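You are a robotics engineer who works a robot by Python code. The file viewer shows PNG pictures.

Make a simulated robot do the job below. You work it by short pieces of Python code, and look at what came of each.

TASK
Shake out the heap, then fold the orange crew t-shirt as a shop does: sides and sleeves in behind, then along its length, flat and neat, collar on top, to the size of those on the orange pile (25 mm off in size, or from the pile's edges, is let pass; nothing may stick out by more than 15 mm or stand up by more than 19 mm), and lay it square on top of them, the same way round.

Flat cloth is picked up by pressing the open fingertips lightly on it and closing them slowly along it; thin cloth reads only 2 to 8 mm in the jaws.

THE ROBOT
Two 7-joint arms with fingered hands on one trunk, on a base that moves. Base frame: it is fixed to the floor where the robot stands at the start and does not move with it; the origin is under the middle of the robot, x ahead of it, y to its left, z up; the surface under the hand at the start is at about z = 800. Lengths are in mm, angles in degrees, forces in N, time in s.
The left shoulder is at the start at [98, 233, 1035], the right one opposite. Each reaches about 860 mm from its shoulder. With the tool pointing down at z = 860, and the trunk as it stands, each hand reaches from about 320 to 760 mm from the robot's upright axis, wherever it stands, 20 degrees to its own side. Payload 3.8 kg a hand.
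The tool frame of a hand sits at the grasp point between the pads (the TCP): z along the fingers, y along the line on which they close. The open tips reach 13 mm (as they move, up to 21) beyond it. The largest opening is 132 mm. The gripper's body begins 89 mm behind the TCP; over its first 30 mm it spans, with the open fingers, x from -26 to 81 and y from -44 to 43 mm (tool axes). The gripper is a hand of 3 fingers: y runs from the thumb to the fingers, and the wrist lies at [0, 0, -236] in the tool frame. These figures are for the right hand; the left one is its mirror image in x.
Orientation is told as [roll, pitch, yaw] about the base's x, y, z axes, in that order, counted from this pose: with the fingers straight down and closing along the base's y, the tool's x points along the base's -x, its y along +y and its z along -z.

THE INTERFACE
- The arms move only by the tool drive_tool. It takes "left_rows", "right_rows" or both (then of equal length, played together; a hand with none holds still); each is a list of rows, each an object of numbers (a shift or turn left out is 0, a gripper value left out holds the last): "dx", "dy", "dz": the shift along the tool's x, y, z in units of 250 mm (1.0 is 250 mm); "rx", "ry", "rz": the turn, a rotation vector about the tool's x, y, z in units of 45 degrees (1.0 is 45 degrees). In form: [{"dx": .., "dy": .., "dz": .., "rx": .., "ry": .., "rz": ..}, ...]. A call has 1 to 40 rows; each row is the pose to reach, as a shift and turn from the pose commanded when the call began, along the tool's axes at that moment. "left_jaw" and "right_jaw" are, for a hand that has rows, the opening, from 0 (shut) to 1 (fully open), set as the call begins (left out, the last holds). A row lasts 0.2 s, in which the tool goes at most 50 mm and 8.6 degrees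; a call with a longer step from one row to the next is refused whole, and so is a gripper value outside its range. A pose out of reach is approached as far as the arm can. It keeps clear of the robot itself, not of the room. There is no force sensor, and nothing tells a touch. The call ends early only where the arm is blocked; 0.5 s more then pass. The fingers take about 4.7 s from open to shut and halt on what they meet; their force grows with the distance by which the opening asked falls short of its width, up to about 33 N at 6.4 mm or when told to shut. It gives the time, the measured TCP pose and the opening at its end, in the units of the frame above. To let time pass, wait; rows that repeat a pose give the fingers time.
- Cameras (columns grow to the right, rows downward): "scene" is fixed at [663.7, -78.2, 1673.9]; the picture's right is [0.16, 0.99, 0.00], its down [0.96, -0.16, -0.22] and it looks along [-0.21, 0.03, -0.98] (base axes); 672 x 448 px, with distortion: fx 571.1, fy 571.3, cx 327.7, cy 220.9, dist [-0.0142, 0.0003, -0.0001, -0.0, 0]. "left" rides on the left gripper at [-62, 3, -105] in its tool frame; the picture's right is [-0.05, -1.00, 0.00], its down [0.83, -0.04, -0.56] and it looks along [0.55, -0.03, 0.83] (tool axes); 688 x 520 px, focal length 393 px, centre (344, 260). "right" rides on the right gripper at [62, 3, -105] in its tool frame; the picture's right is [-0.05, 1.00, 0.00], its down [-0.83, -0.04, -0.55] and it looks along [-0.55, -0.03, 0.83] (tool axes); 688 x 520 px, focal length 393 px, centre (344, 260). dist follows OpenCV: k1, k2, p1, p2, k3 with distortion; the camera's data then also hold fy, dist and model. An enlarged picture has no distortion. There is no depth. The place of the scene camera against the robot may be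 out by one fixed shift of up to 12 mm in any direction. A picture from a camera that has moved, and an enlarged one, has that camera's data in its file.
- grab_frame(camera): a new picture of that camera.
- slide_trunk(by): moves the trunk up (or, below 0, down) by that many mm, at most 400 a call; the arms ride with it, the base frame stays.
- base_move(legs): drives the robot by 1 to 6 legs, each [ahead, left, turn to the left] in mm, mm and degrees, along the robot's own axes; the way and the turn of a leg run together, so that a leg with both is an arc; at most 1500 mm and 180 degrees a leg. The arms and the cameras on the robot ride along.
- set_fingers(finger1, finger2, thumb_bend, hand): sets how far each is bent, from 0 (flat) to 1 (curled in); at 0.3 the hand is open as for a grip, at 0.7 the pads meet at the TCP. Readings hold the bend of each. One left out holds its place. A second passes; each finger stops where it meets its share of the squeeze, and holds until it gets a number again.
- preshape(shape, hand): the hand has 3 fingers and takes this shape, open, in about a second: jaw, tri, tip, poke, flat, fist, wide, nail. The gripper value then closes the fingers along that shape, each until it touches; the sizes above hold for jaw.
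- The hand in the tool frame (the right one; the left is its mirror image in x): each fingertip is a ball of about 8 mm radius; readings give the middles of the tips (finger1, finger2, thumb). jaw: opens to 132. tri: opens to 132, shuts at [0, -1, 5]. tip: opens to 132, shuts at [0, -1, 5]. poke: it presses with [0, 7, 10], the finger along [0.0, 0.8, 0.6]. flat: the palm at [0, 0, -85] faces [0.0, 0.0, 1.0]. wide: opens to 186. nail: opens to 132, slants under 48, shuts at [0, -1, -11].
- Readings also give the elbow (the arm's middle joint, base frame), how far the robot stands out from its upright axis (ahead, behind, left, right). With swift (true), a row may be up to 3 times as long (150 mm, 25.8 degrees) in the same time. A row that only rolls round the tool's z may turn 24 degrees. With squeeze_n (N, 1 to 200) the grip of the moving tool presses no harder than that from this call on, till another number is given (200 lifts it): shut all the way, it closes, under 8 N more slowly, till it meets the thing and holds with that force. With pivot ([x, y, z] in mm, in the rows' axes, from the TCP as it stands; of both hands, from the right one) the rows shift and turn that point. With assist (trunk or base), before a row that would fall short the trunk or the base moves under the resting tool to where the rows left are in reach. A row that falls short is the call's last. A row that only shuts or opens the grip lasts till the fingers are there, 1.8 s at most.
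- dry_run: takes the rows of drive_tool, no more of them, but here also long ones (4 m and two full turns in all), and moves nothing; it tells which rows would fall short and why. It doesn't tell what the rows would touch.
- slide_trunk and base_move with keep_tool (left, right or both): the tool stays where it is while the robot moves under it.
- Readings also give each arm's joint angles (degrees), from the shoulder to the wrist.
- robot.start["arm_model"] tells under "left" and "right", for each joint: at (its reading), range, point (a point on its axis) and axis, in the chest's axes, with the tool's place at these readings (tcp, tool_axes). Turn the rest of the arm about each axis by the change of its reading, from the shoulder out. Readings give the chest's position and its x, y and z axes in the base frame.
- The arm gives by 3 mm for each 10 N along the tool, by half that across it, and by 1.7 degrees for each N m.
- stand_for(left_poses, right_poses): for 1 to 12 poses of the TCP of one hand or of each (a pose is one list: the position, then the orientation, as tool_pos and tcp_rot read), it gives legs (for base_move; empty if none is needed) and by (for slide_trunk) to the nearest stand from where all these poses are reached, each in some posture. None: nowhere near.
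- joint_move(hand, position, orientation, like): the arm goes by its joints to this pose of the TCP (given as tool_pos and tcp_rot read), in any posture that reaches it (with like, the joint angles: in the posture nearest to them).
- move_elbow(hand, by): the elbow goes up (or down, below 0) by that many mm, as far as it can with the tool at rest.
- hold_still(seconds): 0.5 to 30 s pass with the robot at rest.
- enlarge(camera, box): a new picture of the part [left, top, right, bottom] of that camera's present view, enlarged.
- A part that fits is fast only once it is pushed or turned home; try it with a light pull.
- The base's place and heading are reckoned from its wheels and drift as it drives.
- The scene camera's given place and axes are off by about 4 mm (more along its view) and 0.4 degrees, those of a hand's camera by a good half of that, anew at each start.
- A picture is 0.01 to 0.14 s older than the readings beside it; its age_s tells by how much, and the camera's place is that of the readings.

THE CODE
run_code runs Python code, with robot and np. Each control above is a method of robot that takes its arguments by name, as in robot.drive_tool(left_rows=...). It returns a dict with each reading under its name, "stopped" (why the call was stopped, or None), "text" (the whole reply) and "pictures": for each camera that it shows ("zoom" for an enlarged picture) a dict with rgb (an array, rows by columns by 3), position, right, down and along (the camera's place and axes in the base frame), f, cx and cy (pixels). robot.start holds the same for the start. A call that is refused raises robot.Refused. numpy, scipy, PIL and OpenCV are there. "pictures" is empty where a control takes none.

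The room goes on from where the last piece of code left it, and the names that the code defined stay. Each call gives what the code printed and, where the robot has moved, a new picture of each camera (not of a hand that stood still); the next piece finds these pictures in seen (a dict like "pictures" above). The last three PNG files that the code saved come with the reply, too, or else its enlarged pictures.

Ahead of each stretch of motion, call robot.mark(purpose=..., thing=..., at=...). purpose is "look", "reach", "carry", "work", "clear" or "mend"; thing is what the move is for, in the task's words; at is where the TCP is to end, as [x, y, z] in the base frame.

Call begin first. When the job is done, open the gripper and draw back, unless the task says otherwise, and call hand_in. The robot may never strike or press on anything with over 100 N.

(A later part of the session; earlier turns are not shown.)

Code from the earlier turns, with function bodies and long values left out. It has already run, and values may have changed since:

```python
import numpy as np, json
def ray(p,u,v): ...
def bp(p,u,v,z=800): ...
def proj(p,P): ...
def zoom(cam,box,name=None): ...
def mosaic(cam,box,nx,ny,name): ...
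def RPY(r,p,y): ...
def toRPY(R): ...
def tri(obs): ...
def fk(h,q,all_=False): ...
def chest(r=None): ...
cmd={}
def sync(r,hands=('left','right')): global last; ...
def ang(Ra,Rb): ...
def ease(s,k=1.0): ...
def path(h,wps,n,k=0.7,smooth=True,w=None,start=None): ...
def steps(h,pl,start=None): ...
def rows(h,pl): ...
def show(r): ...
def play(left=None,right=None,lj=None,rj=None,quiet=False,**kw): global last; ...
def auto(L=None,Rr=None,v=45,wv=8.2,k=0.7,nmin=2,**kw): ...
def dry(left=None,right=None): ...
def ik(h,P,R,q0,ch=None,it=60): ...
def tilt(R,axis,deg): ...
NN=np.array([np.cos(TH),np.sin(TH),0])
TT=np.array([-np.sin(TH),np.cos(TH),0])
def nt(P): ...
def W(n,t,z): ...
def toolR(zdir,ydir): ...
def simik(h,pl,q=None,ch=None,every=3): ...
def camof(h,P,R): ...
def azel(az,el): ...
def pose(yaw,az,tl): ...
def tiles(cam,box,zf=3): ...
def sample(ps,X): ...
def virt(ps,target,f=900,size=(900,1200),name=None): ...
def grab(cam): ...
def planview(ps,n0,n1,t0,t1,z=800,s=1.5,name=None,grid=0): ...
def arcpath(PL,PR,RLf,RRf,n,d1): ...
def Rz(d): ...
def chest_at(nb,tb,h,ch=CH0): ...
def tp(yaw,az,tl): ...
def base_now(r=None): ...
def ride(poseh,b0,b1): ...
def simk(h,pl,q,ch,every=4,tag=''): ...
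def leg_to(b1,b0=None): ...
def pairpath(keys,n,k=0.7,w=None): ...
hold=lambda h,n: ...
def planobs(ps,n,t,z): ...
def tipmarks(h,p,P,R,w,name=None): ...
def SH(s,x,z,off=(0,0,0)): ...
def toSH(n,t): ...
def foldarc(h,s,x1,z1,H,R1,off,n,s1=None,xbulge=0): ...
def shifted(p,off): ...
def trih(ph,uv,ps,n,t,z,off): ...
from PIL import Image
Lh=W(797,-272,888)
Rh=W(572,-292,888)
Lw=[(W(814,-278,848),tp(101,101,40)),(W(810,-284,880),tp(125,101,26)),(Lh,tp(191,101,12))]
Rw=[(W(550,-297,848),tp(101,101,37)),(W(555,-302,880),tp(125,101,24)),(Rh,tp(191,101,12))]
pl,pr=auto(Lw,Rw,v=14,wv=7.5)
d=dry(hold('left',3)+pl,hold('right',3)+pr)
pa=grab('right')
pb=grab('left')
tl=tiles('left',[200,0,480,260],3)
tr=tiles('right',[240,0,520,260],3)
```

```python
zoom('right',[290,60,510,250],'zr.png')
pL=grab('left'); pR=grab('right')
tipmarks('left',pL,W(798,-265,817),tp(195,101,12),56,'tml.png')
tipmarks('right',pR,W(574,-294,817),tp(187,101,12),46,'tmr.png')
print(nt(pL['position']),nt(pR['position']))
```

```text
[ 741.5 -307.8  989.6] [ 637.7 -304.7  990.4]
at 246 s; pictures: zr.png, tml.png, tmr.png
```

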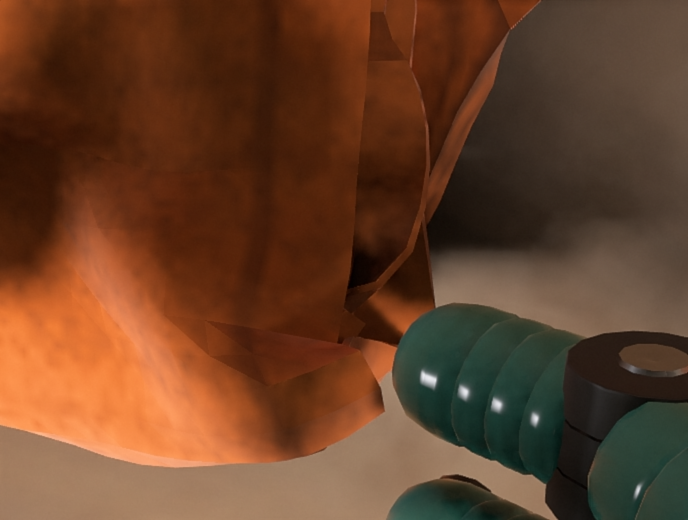

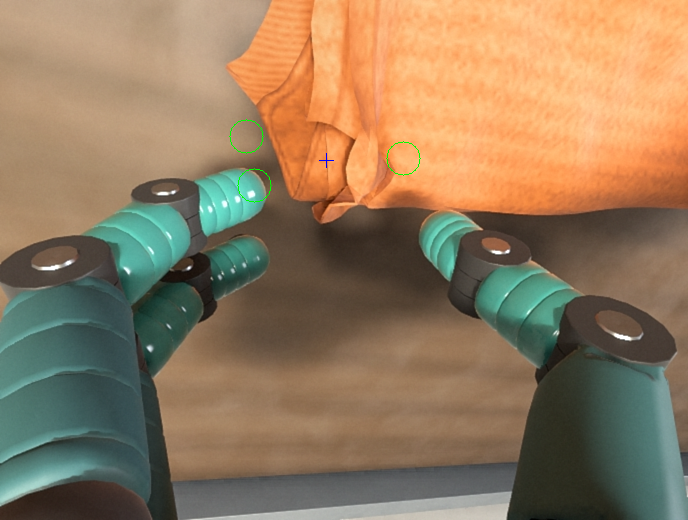

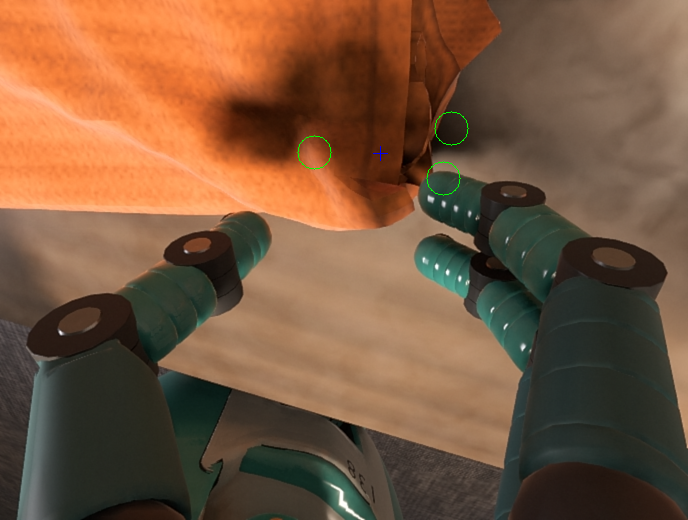

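```python
def scoop_pose(yaw,Tc,d,dh,zf):
    # Tc: thumb centre (n,t); d: distance of tip centres; dh: thumb above fingers; zf: finger centre height
    tl=np.degrees(np.arcsin(dh/d)); a=np.array([np.cos(np.radians(yaw+90)),np.sin(np.radians(yaw+90))])
    mid=np.array(Tc)+a*0.5*d*np.cos(np.radians(tl)); R=tp(yaw,yaw-90,tl)
    P=W(mid[0],mid[1],zf+dh/2)-4.7*R[:,2]
    return P,R
gL=scoop_pose(195,(788.2,-236),65,9.5,806.5); gR=scoop_pose(187,(567,-268.5),60,9.5,806.5)
print(nt(gL[0]),nt(gR[0]))
Lw=[(gL[0]+np.array([0,0,24])-4*TT,gL[1]),gL]; Rw=[(gR[0]+np.array([0,0,28])-6*TT,gR[1]),gR]
pl=path('left',Lw,8); pr=path('right',Rw,8)
d=dry(pl,pr); print(d['text'][:30])
robot.mark(purpose='reach',thing='collar end of the folded orange t-shirt',at=list(map(float,gL[0])))
r=play(pl,pr,lj=49,rj=44)
print(r['left_fingertips'],r['right_fingertips'])
```

```text
[ 796.7 -267.7  815.9] [ 570.7 -298.6  815.9]
every row is in reach
left fingertips at the last pose, as now bent (base frame): [[688.0, -496.0, 806.0], [712.0, -496.0, 806.0], [700.0, -432.0, 817.0]]
right fingertips at the last pose, as now bent (base frame): [[481.0, -469.0, 806.0], [457.0, -465.0, 806.0], [478.0, -403.0, 817.0]]
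every row is in reach
left fin
t 247.8 stopped None
  left [699.7, -465.5, 816.4] [-8.4, 0.2, 179.7] w 47.7 q [136.2, 59.3, -113.3, 77.0, 114.4, -79.8, -12.5]
  right [473.3, -436.1, 816.6] [-9.3, -0.2, 171.8] w 44.0 q [119.4, 27.1, -70.8, 96.0, -85.4, 86.1, -27.1]
[[-12.0, 31.9, 6.0], [12.3, 32.3, 4.9], [0.0, -33.5, 3.8]] [[11.8, 30.1, 5.4], [-12.0, 29.5, 5.2], [0.0, -31.3, 4.8]]
at 248 s; pictures: scene, right, left
```

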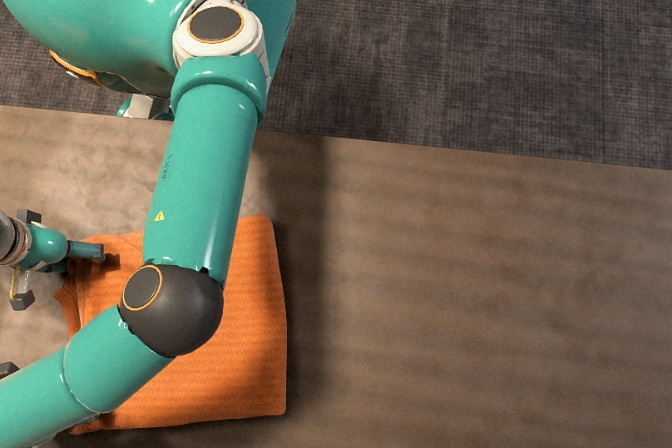

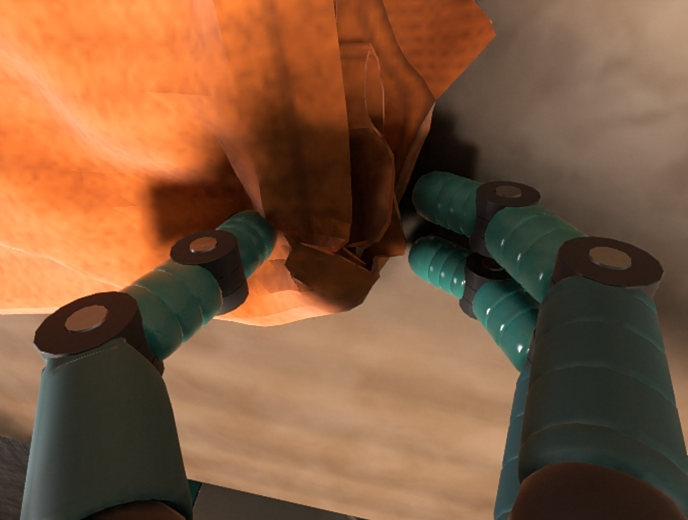

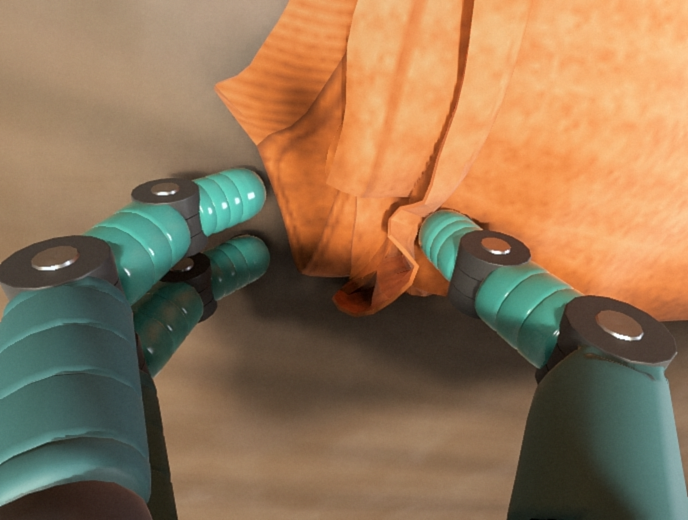

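```python
zoom('left',[200,110,500,340],'zl.png'); zoom('right',[200,110,500,340],'zr.png')
```

```text
at 248 s; pictures: zl.png, zr.png
```

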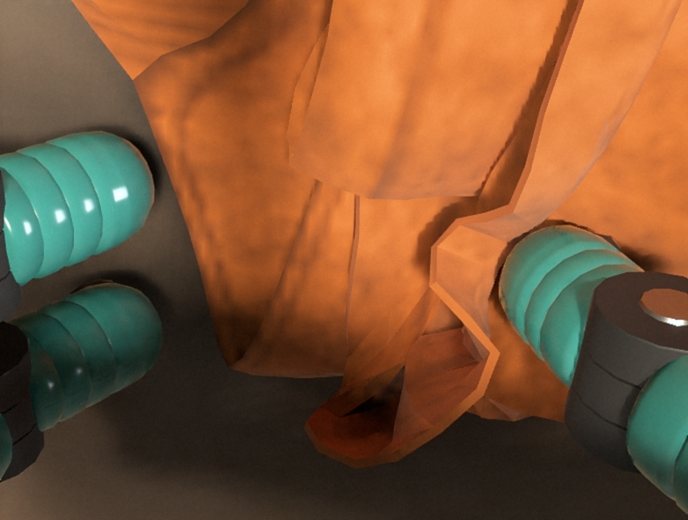

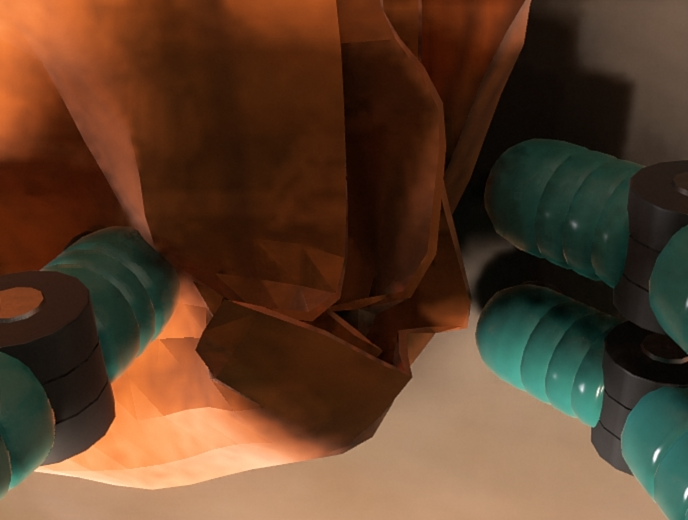

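```python
def scoop_seq(yaw,T0,d0,ds,zf=806.0):
    a=np.array([np.cos(np.radians(yaw+90)),np.sin(np.radians(yaw+90))]); out=[]
    for d in ds:
        f=(d0-d)/(d0-16); dh=9.5-3.3*f
        out.append(scoop_pose(yaw,np.array(T0)+a*0.2*(d0-d),d,dh,zf))
    return out
robot.mark(purpose='reach',thing='collar end of the folded orange t-shirt',at=list(map(float,scoop_seq(195,(788.2,-236),65,[16])[0][0])))
pl=scoop_seq(195,(788.2,-236),65,[60,54.5,49,43.5,38]); pr=scoop_seq(187,(567,-268.5),60,[55,49.5,44,38.5,34])
r=play(pl,pr,lj=22,rj=18)
print(r['left_fingertips'],r['right_fingertips'])
zoom('left',[200,110,500,340],'zl.png'); zoom('right',[200,110,500,340],'zr.png')
```

```text
t 249.3 stopped None
  left [700.3, -457.4, 815.1] [-11.6, -0.1, 179.9] w 10.8 q [135.9, 58.1, -113.8, 75.4, 114.5, -82.7, -12.9]
  right [475.2, -429.8, 815.3] [-12.6, 0.1, 171.7] w 14.3 q [117.8, 27.7, -69.7, 96.5, -85.3, 84.0, -27.6]
[[-11.9, 9.8, 2.8], [12.3, 7.9, 2.7], [0.3, -5.4, -0.7]] [[12.5, 12.1, 4.4], [-12.5, 11.4, 1.8], [-0.1, -7.8, 0.4]]
at 250 s; pictures: scene, right, left, zl.png, zr.png
```

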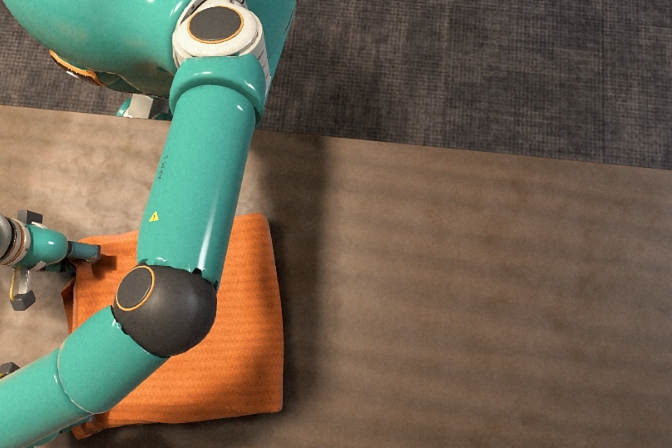

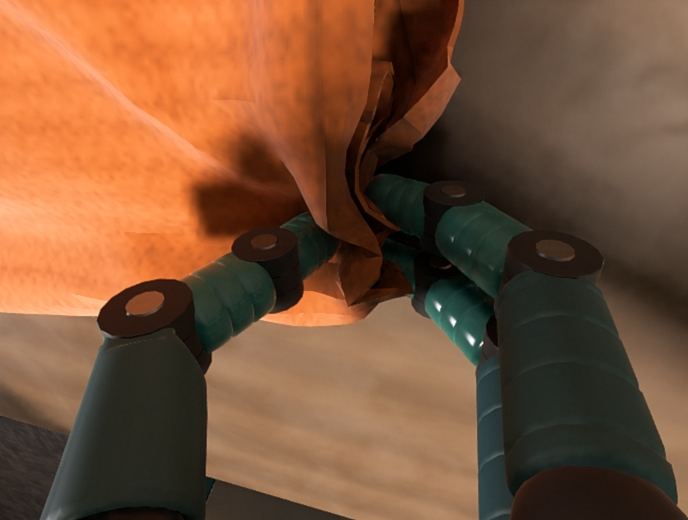

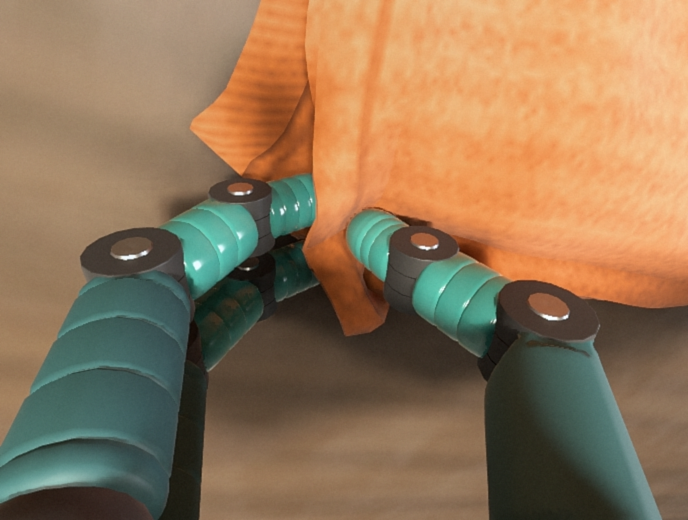

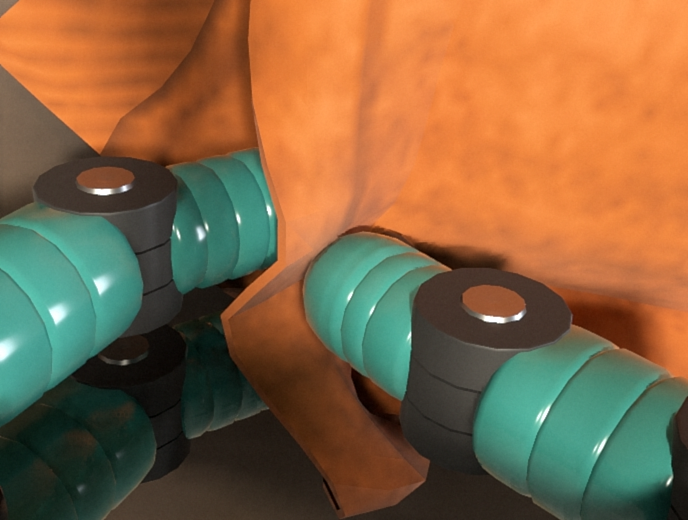

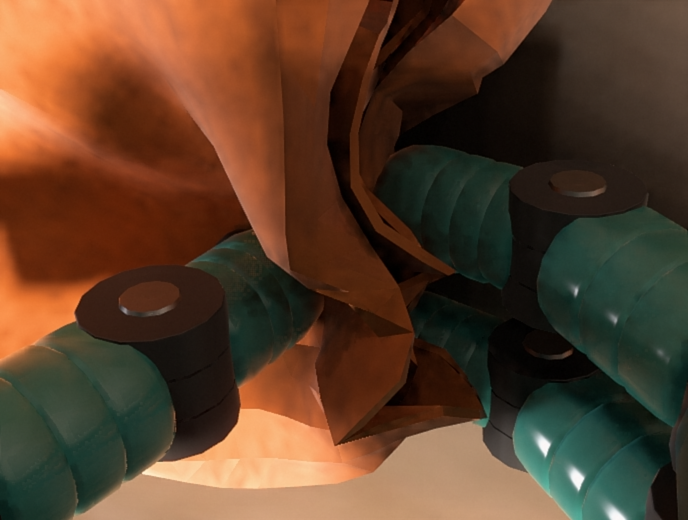

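```python
def bright(cam,box,name,g=0.5):
    p=zoom(cam,box)
    im=p['rgb'] if isinstance(p,dict) else p
    Image.fromarray((255*(im/255.)**g).astype(np.uint8)).save(name); return p
a=bright('left',[215,150,395,320],'zl.png'); b=bright('right',[300,120,480,320],'zr.png')
```

```text
at 250 s; pictures: zl.png, zr.png
```

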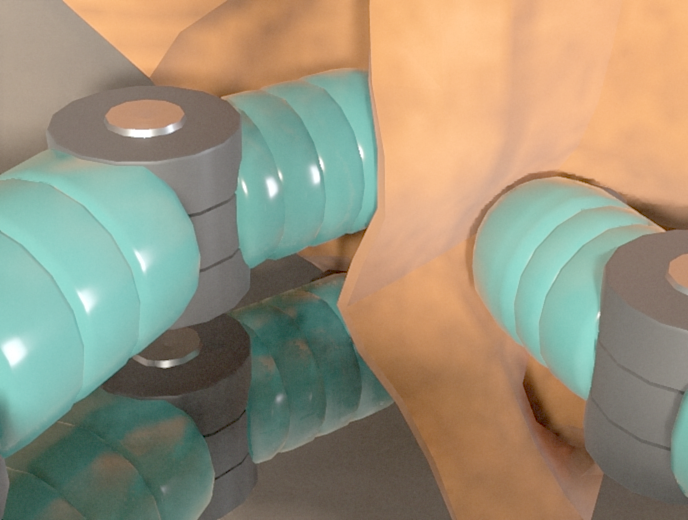

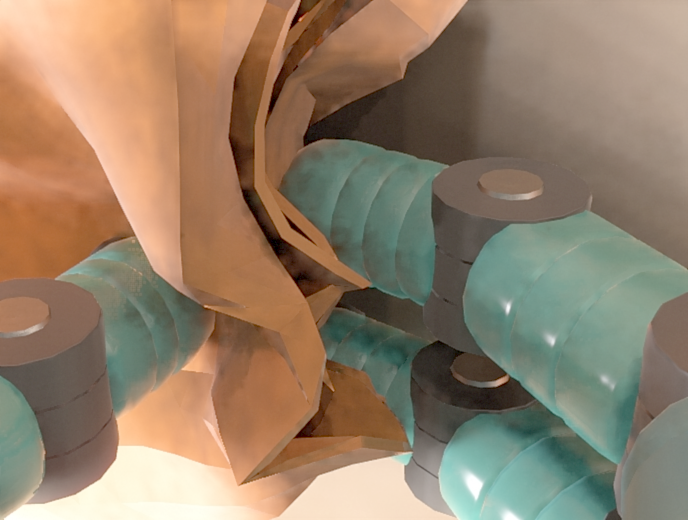

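```python
r=play(hold('left',4),hold('right',4),lj=0,rj=0,quiet=True)
print(r['left_fingertips'],r['right_fingertips'])
PL,RL=cmd['left']; PR,RR=cmd['right']
up=np.array([0,0,35.])
robot.mark(purpose='carry',thing='folded orange t-shirt',at=list(map(float,PL+up)))
pl,pr=pairpath([(PL+up+4*TT,RL,PR+up+4*TT,RR)],5)
r=play(pl,pr)
print(r['left_fingertips'],r['right_fingertips'])
a=bright('left',[160,60,460,340],'zl.png',0.7); b=bright('right',[240,60,540,340],'zr.png',0.6)
```

```text
[[-12.0, 5.4, 4.2], [11.9, 4.3, 1.4], [0.3, -0.5, -1.4]] [[12.2, 10.4, 5.2], [-12.1, 8.2, 4.3], [0.1, -8.5, 2.5]]
t 252.6 stopped None
  left [700.8, -453.8, 849.4] [-11.6, -0.1, 179.9] w 2.6 q [139.6, 59.2, -114.3, 75.4, 116.1, -85.9, -13.8]
  right [475.5, -425.2, 849.6] [-12.5, 0.1, 171.8] w 8.6 q [120.9, 27.5, -67.4, 95.6, -82.3, 86.6, -26.9]
[[-12.0, 5.4, 4.2], [11.9, 4.3, 1.4], [0.3, -0.5, -1.4]] [[11.5, 11.1, 4.0], [-12.1, 8.2, 4.3], [0.1, -8.5, 2.5]]
at 253 s; pictures: scene, right, left, zl.png, zr.png
```

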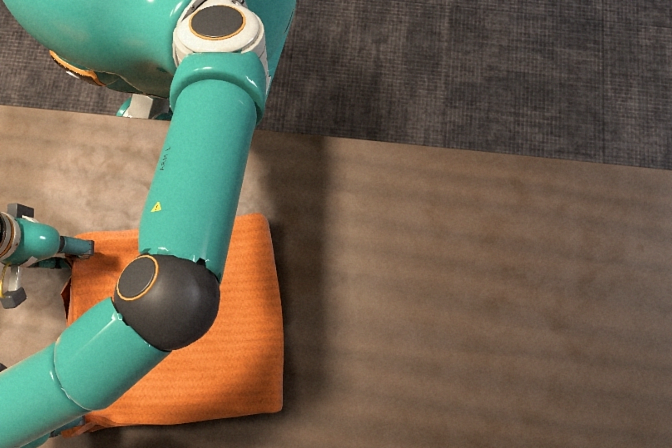

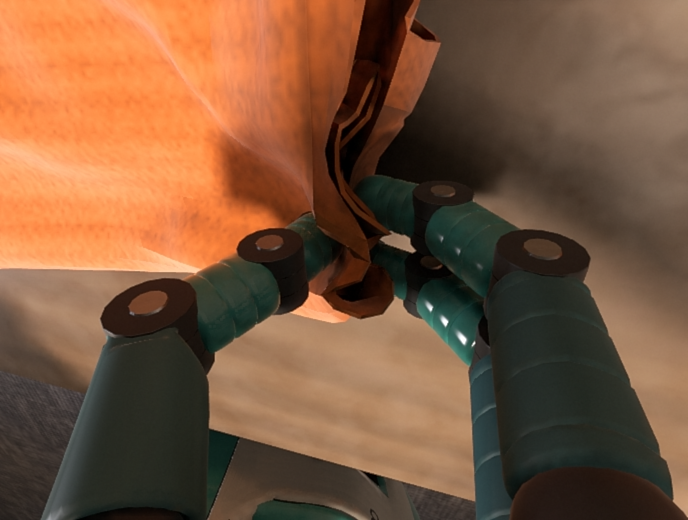

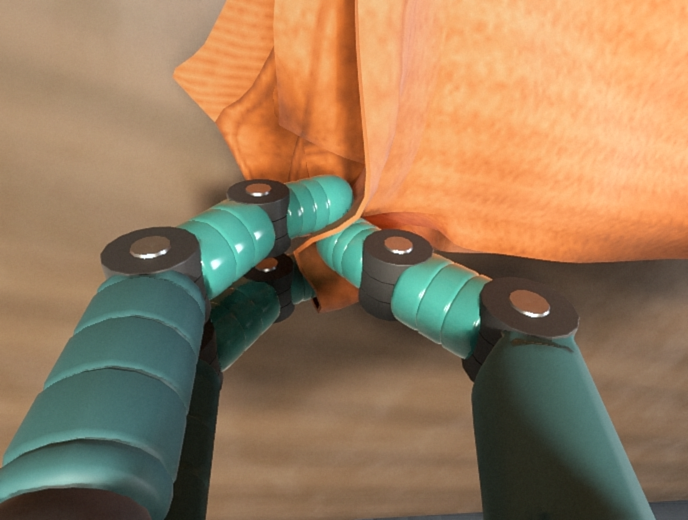

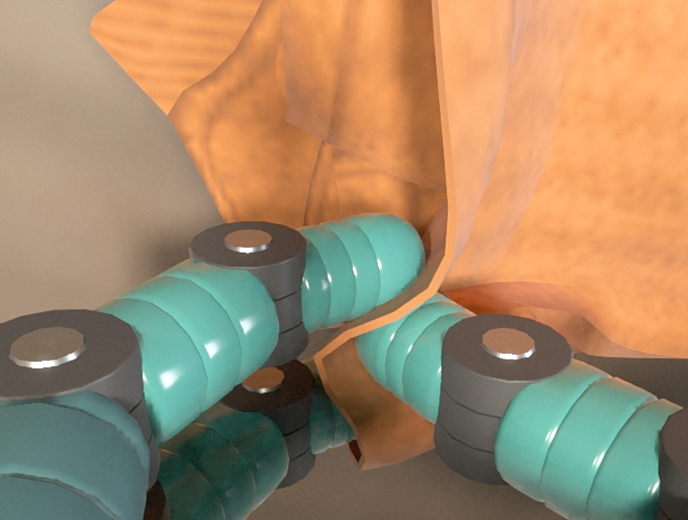

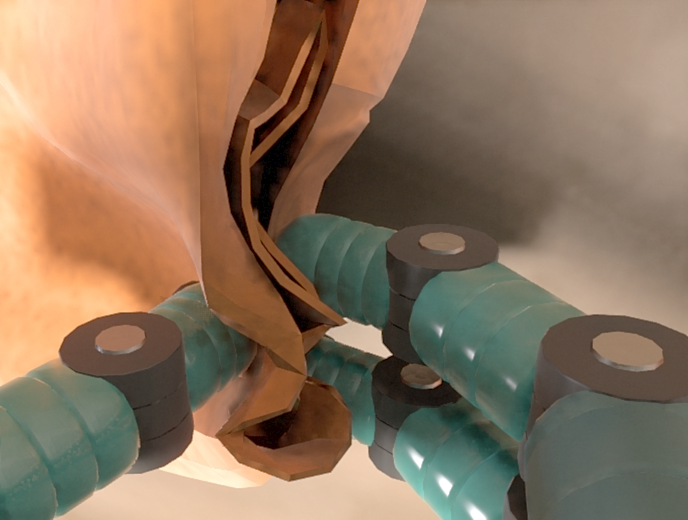

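```python
pL=grab('left'); pR=grab('right'); pS=grab('scene')
for z in (802,810,820,830):
    print(z, nt(bp(pL,173.5,76,z)).round(0), nt(bp(pL,215,122,z)).round(0), nt(bp(pL,245,180,z)).round(0))
zoom('scene',[20,230,130,340],'zs.png')
a=bright('left',[120,0,400,210],'zl.png',0.8); b=bright('right',[300,0,520,170],'zr.png',0.6)
```

```text
802 [ 771. -314.  802.] [ 782. -299.  802.] [ 801. -285.  802.]
810 [ 769. -313.  810.] [ 780. -299.  810.] [ 798. -286.  810.]
820 [ 767. -311.  820.] [ 777. -299.  820.] [ 794. -286.  820.]
830 [ 765. -310.  830.] [ 775. -298.  830.] [ 790. -287.  830.]
at 253 s; pictures: zs.png, zl.png, zr.png
```

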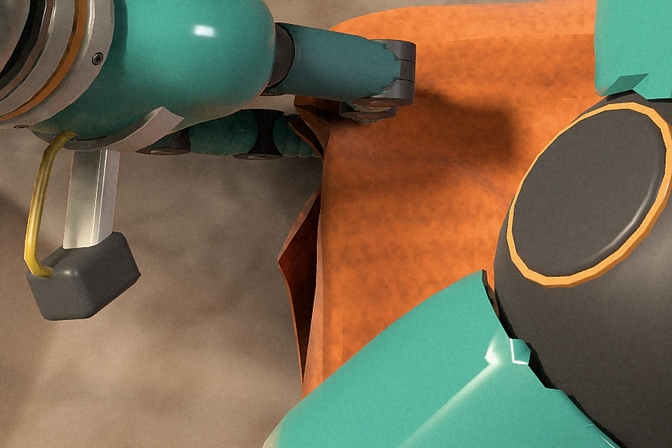

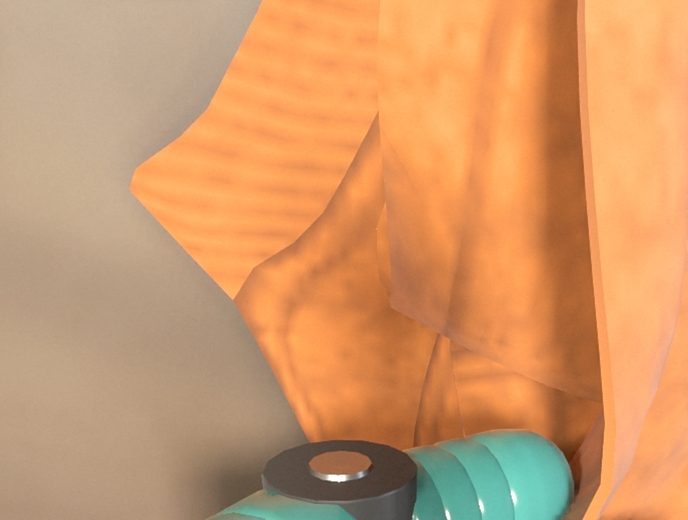

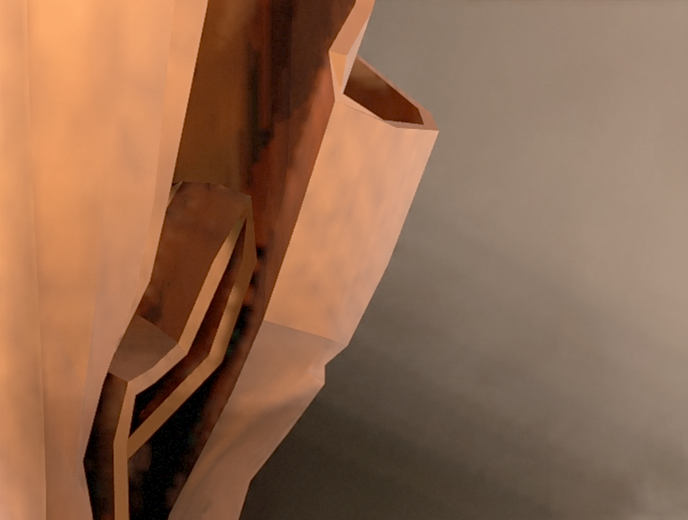

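```python
yL=188; T0=np.array([784.,-251.])
def sp(yaw,Tc,d,zt,zf): return scoop_pose(yaw,Tc,d,zt-zf,zf)
a1=sp(yL,T0,16,824,821)
pl1=path('left',[a1],4)
robot.mark(purpose='mend',thing='far shoulder corner of the folded orange t-shirt',at=list(map(float,sp(yL,T0,67,817.5,804)[0])))
d=dry(pl1,None); print(d['text'][:25])
r=play(pl1,None,quiet=True); pLa=grab('left')
pl2=[sp(yL,T0,dd,zt,zf) for dd,zt,zf in [(18,824,821),(22,824,821),(28,824,821),(34,824,821),(40,824,821),(46,824,821),(52,824,821),(58,823,820),(64,822,817),(67,821,812)]]
print(steps('left',pl2))
r=play(pl2,None,lj=51); print(r['left_fingertips'])
a=bright('left',[160,60,500,340],'zl.png',0.8)
```

```text
every row is in reach
left fingertips at the last pose, as now bent (base frame): [[678.0, -457.0, 822.0], [702.0, -460.0, 824.0], [691.0, -454.0, 828.0]]
every row is in reach
lef
(np.float64(3.66431204394617), np.float64(3.2389851163202414))
t 256.3 stopped None
  left [688.0, -479.7, 821.0] [-7.6, -0.1, 172.8] w 52.1 q [137.2, 58.0, -113.1, 78.0, 114.4, -79.2, -17.0]
  right [475.7, -425.0, 849.5] [-13.0, 0.1, 171.8] w 8.6 q [120.7, 27.7, -67.2, 95.8, -82.3, 86.4, -27.1]
[[-11.8, 32.8, 5.2], [11.6, 33.6, 5.3], [-0.5, -34.8, 4.2]]
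at 256 s; pictures: scene, left, zl.png
```

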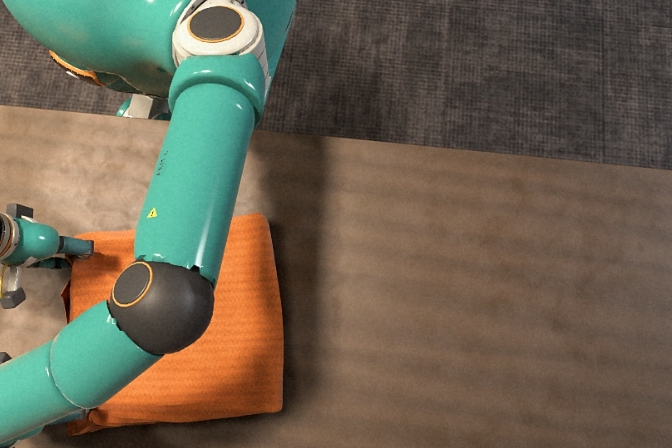

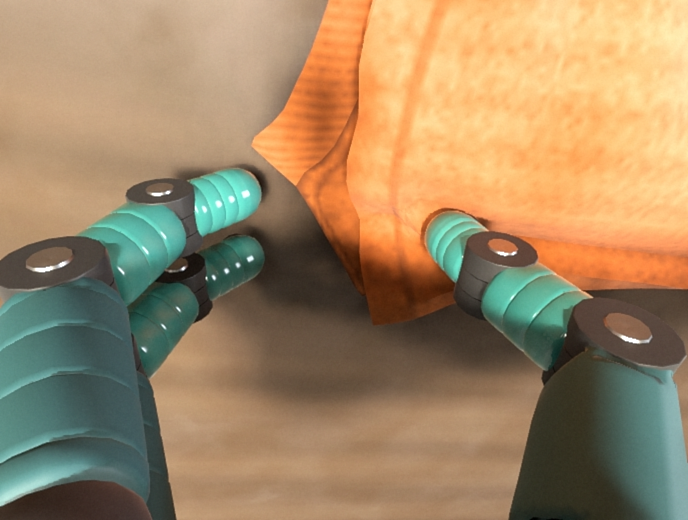

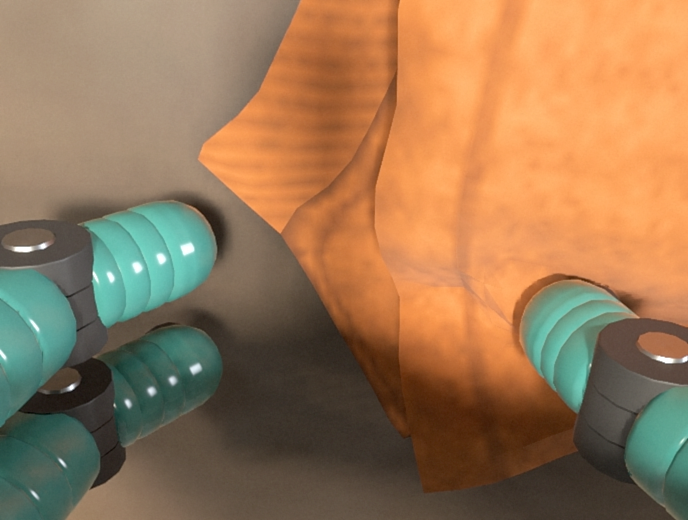

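```python
pL2=grab('left')
import cv2
def zpx(box,u,v,size=(688,520)):
    # zoom pixel -> camera pixel (zoom keeps aspect about the box centre)
    cx=(box[0]+box[2])/2; cy=(box[1]+box[3])/2; s=max((box[2]-box[0])/size[0],(box[3]-box[1])/size[1])
    return cx+(u-size[0]/2)*s, cy+(v-size[1]/2)*s
z2=a
print('tip',tri([(pL,173.5,76),(z2,198,158)]))
print('base',tri([(pL,215,122),(z2,281,234)]))
for nm,uv in dict(tip=(198,158),base=(281,234),corner=(406,436),hemcorner=(423,492),hem=(378,220)).items():
    print(nm,[nt(bp(z2,*uv,z)).round(0)[:2] for z in (801,808,816)])
print(nt(pL['position']),nt(pL2['position']))
Image.fromarray(pLa['rgb']).save('a.png')
```

```text
tip (array([ 664.3, -504.8,  794. ]), [0.13164316723275757, 0.13164316723272546])
base (array([ 678.9, -492.5,  797.4]), [0.019425828096526997, 0.019425828096482717])
tip [array([ 770., -315.]), array([ 768., -314.]), array([ 766., -314.])]
base [array([ 782., -299.]), array([ 779., -300.]), array([ 776., -301.])]
corner [array([ 826., -267.]), array([ 820., -269.]), array([ 814., -272.])]
hemcorner [array([ 842., -259.]), array([ 835., -262.]), array([ 828., -265.])]
hem [array([ 777., -282.]), array([ 774., -284.]), array([ 771., -286.])]
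[ 741.4 -295.5  950.8] [ 730.5 -309.7  923.8]
at 256 s; pictures: a.png
```

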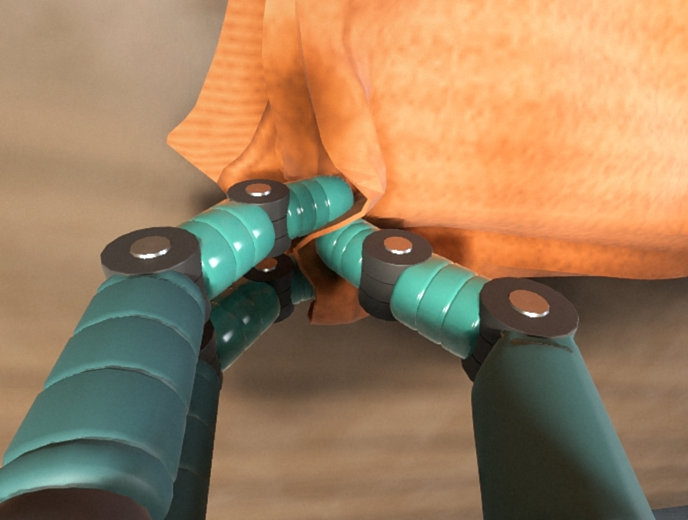

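```python
yL=182
g1=sp(yL,T0,74,820,811); g2=sp(yL,T0,74,815,803.5)
pl=path('left',[g1,g2],5)
r=play(pl,None,lj=58,quiet=True)
print(nt(r['left_tool_pos']).round(1),nt(g2[0]).round(1),r['left_fingertips'])
pLb=grab('left')
PR,RR=cmd['right']; PR2=PR+np.array([0,0,42.])+7*NN+2*TT
robot.mark(purpose='carry',thing='folded orange t-shirt',at=list(map(float,PR2)))
pr=path('right',[(PR2,RR)],5)
d=dry(None,pr); print(d['text'][:25])
r=play(None,pr); print(r['right_fingertips'])
pLc=grab('left')
Image.fromarray(np.hstack([pLb['rgb'],pLc['rgb']])).save('a.png')
```

```text
[ 785.  -288.2  814.6] [ 785.3 -288.3  813.9] [[-12.1, 36.5, 5.3], [11.6, 35.4, 5.0], [-0.1, -38.4, 4.7]]
every row is in reach
right fingertips at the last pose, as now bent (base frame): [[494.0, -436.0, 885.0], [470.0, -431.0, 885.0], [484.0, -417.0, 891.0]]
every row is in reach
rig
t 259.0 stopped None
  left [683.0, -482.1, 814.6] [-8.8, -0.1, 167.1] w 57.9 q [136.5, 57.0, -112.5, 78.6, 112.8, -79.4, -20.8]
  right [483.1, -424.4, 891.2] [-12.9, 0.1, 171.8] w 8.6 q [124.6, 27.1, -64.5, 92.1, -78.7, 89.8, -28.1]
[[11.5, 11.1, 4.0], [-12.1, 8.2, 4.3], [0.1, -8.5, 2.5]]
at 259 s; pictures: scene, right, left, a.png
```

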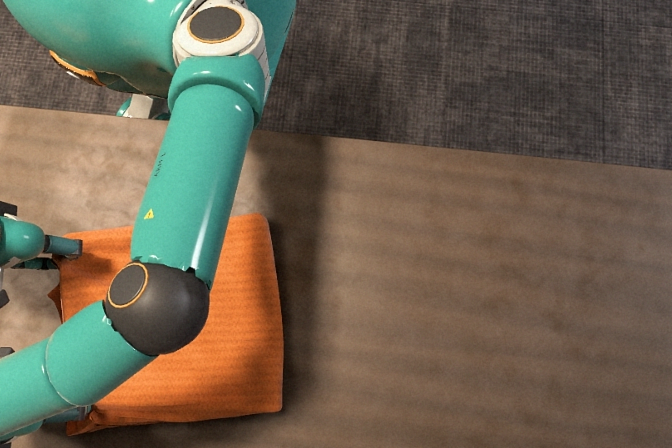

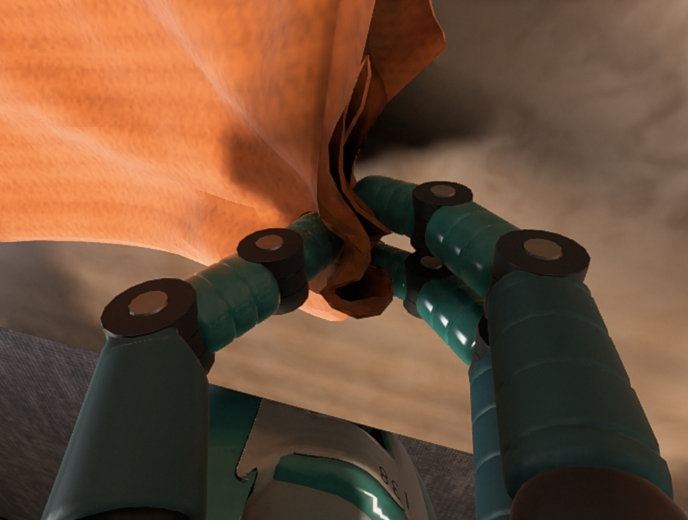

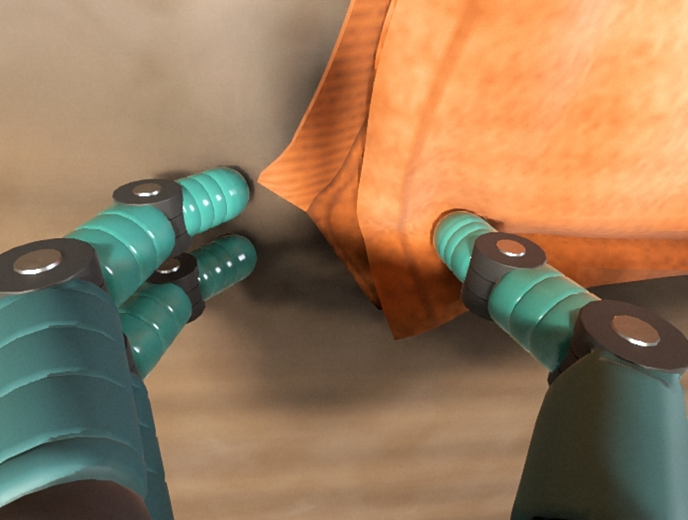

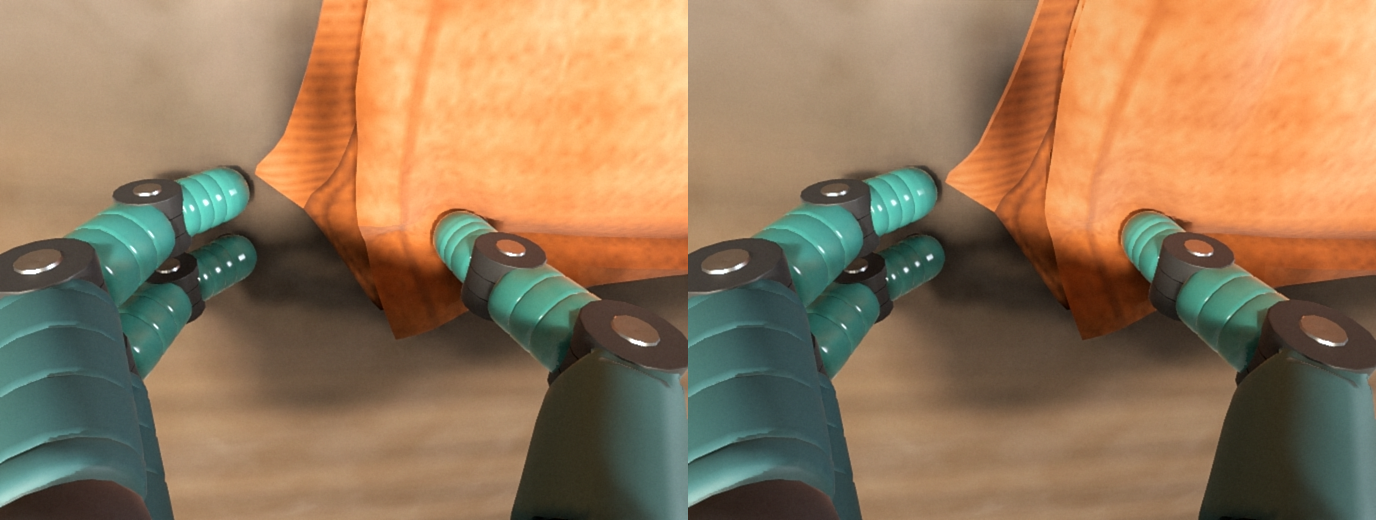

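```python
z3=bright('left',[190,60,400,240],'zl.png',0.9)
zoom('scene',[0,200,260,448],'zs.png')
print(nt(pLc['position']), proj(pLc,np.array([pLc['position'][0],pLc['position'][1],796])))
for z in (797,803,810,817): print(z, nt(bp(pLb,255,172,z)).round(1), nt(bp(pLc,258.5,180,z)).round(1), nt(bp(pLb,304,208,z)).round(1), nt(bp(pLc,307,211,z)).round(1))
```

```text
[ 724.3 -309.5  916.9] [270.4  -5.7]
797 [ 771. -315.  797.] [ 773.6 -313.9  797. ] [ 783.2 -299.3  797. ] [ 784.2 -298.1  797. ]
803 [ 768.7 -314.8  803. ] [ 771.1 -313.6  803. ] [ 780.3 -299.9  803. ] [ 781.2 -298.7  803. ]
810 [ 766.  -314.4  810. ] [ 768.2 -313.4  810. ] [ 776.9 -300.5  810. ] [ 777.7 -299.4  810. ]
817 [ 763.2 -314.1  817. ] [ 765.3 -313.1  817. ] [ 773.4 -301.1  817. ] [ 774.2 -300.   817. ]
at 259 s; pictures: zl.png, zs.png
```

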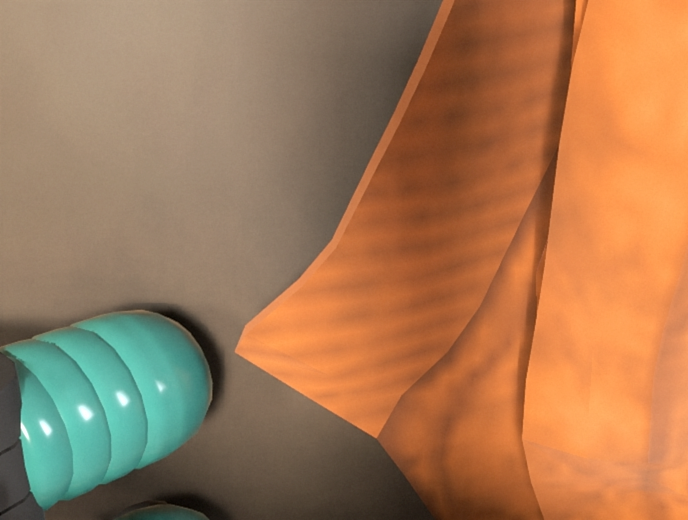

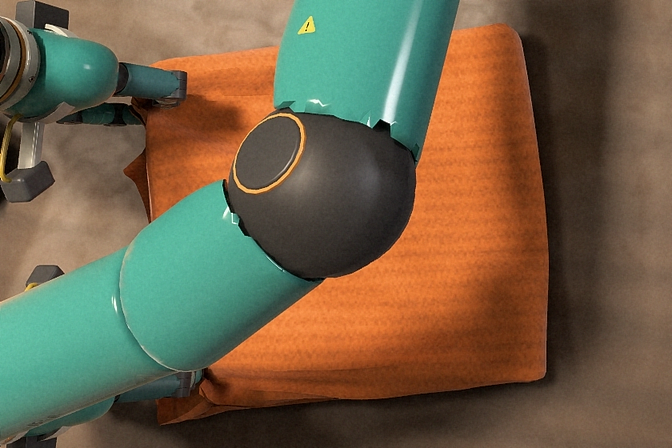

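```python
PR,RR=cmd['right']; PR2=PR+np.array([0,0,26.])+10*NN+3*TT
robot.mark(purpose='carry',thing='folded orange t-shirt',at=list(map(float,PR2)))
pr=path('right',[(PR2,tp(187,97,8))],4)
d=dry(None,pr); print(d['text'][:25])
r=play(None,pr); print(r['right_fingertips'])
pLd=grab('left')
z3=bright('left',[190,60,400,240],'zl.png',0.9)
```

```text
every row is in reach
right fingertips at the last pose, as now bent (base frame): [[504.0, -437.0, 912.0], [480.0, -431.0, 912.0], [495.0, -417.0, 916.0]]
every row is in reach
rig
t 260.4 stopped None
  left [683.0, -482.2, 814.5] [-8.8, -0.1, 167.1] w 57.9 q [136.5, 56.9, -112.5, 78.6, 112.8, -79.4, -20.8]
  right [493.7, -425.3, 917.1] [-7.9, -0.2, 171.7] w 8.4 q [130.0, 23.8, -65.0, 85.6, -77.5, 94.9, -29.1]
[[11.5, 11.1, 4.0], [-12.1, 8.2, 4.3], [0.1, -8.5, 2.5]]
at 260 s; pictures: scene, right, zl.png
```

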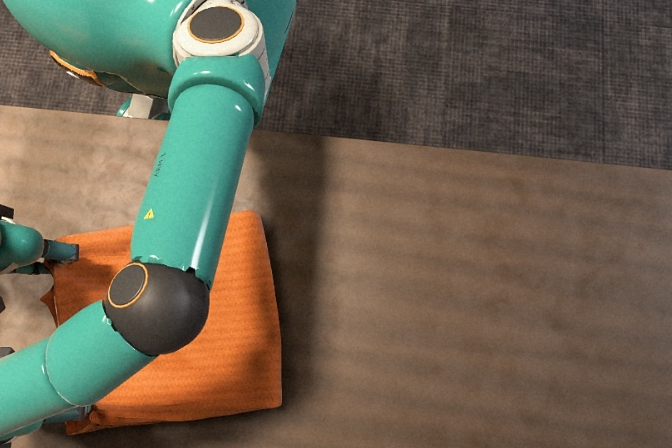

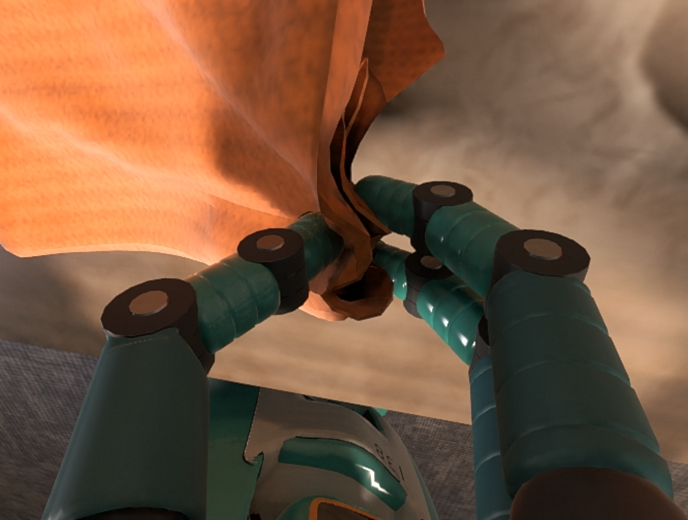

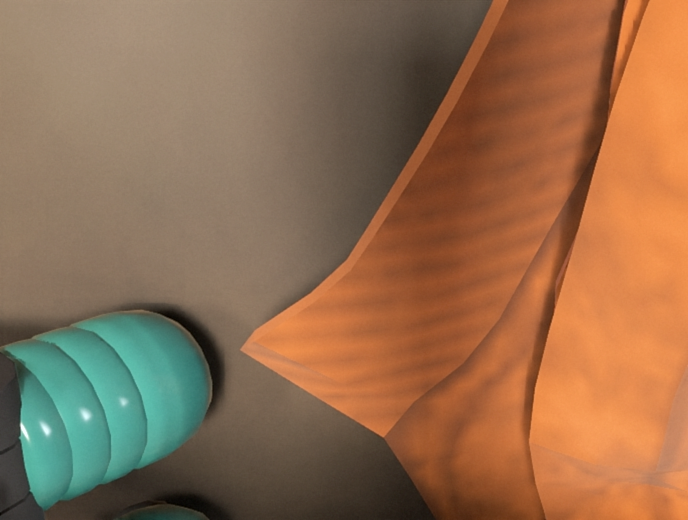

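```python
yL=175
av=np.array([np.cos(np.radians(yL+90)),np.sin(np.radians(yL+90))])
pre=path('left',[sp(yL,T0,74,815,803.8)],2)
seq=[]
for dd,zt,zf in [(69,815,803.5),(63.5,815,803.4),(58,815,803.3),(52.5,814.8,803.2),(47,814.6,803.2),(41.5,814.3,803.2),(36,814,803.5),(30.5,813.7,804),(25,813.4,805),(20,813.2,806),(18,813.2,806.5),(18,813.2,806.5)]:
    seq.append(sp(yL,T0+av*0.12*(74-dd),dd,zt,zf))
d=dry(pre+seq,None); print(d['text'][:25], steps('left',pre+seq))
robot.mark(purpose='mend',thing='far shoulder corner of the folded orange t-shirt',at=list(map(float,seq[-1][0])))
r=play(pre,None,quiet=True); pLe=grab('left')
r=play(seq,None,lj=0); print(r['left_fingertips'])
z3=bright('left',[190,90,470,330],'zl.png',0.7); Image.fromarray(pLe['rgb']).save('a.png')
```

```text
every row is in reach
left fingertips at the last pose, as now bent (base frame): [[664.0, -488.0, 796.0], [686.0, -495.0, 796.0], [699.0, -427.0, 825.0]]
every row is in reach
lef (np.float64(2.277358100178808), np.float64(3.501970347820932))
t 264.2 stopped None
  left [685.9, -462.6, 814.2] [-21.7, 0.0, 159.8] w 0.0 q [137.5, 51.2, -116.3, 76.7, 109.5, -87.2, -25.2]
  right [493.5, -425.2, 917.0] [-7.9, -0.2, 171.7] w 8.4 q [129.9, 23.8, -65.1, 85.8, -77.6, 94.8, -29.1]
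[[-12.9, 7.5, 7.5], [12.2, 4.8, 7.4], [0.1, -11.7, 6.2]]
at 264 s; pictures: scene, left, zl.png, a.png
```

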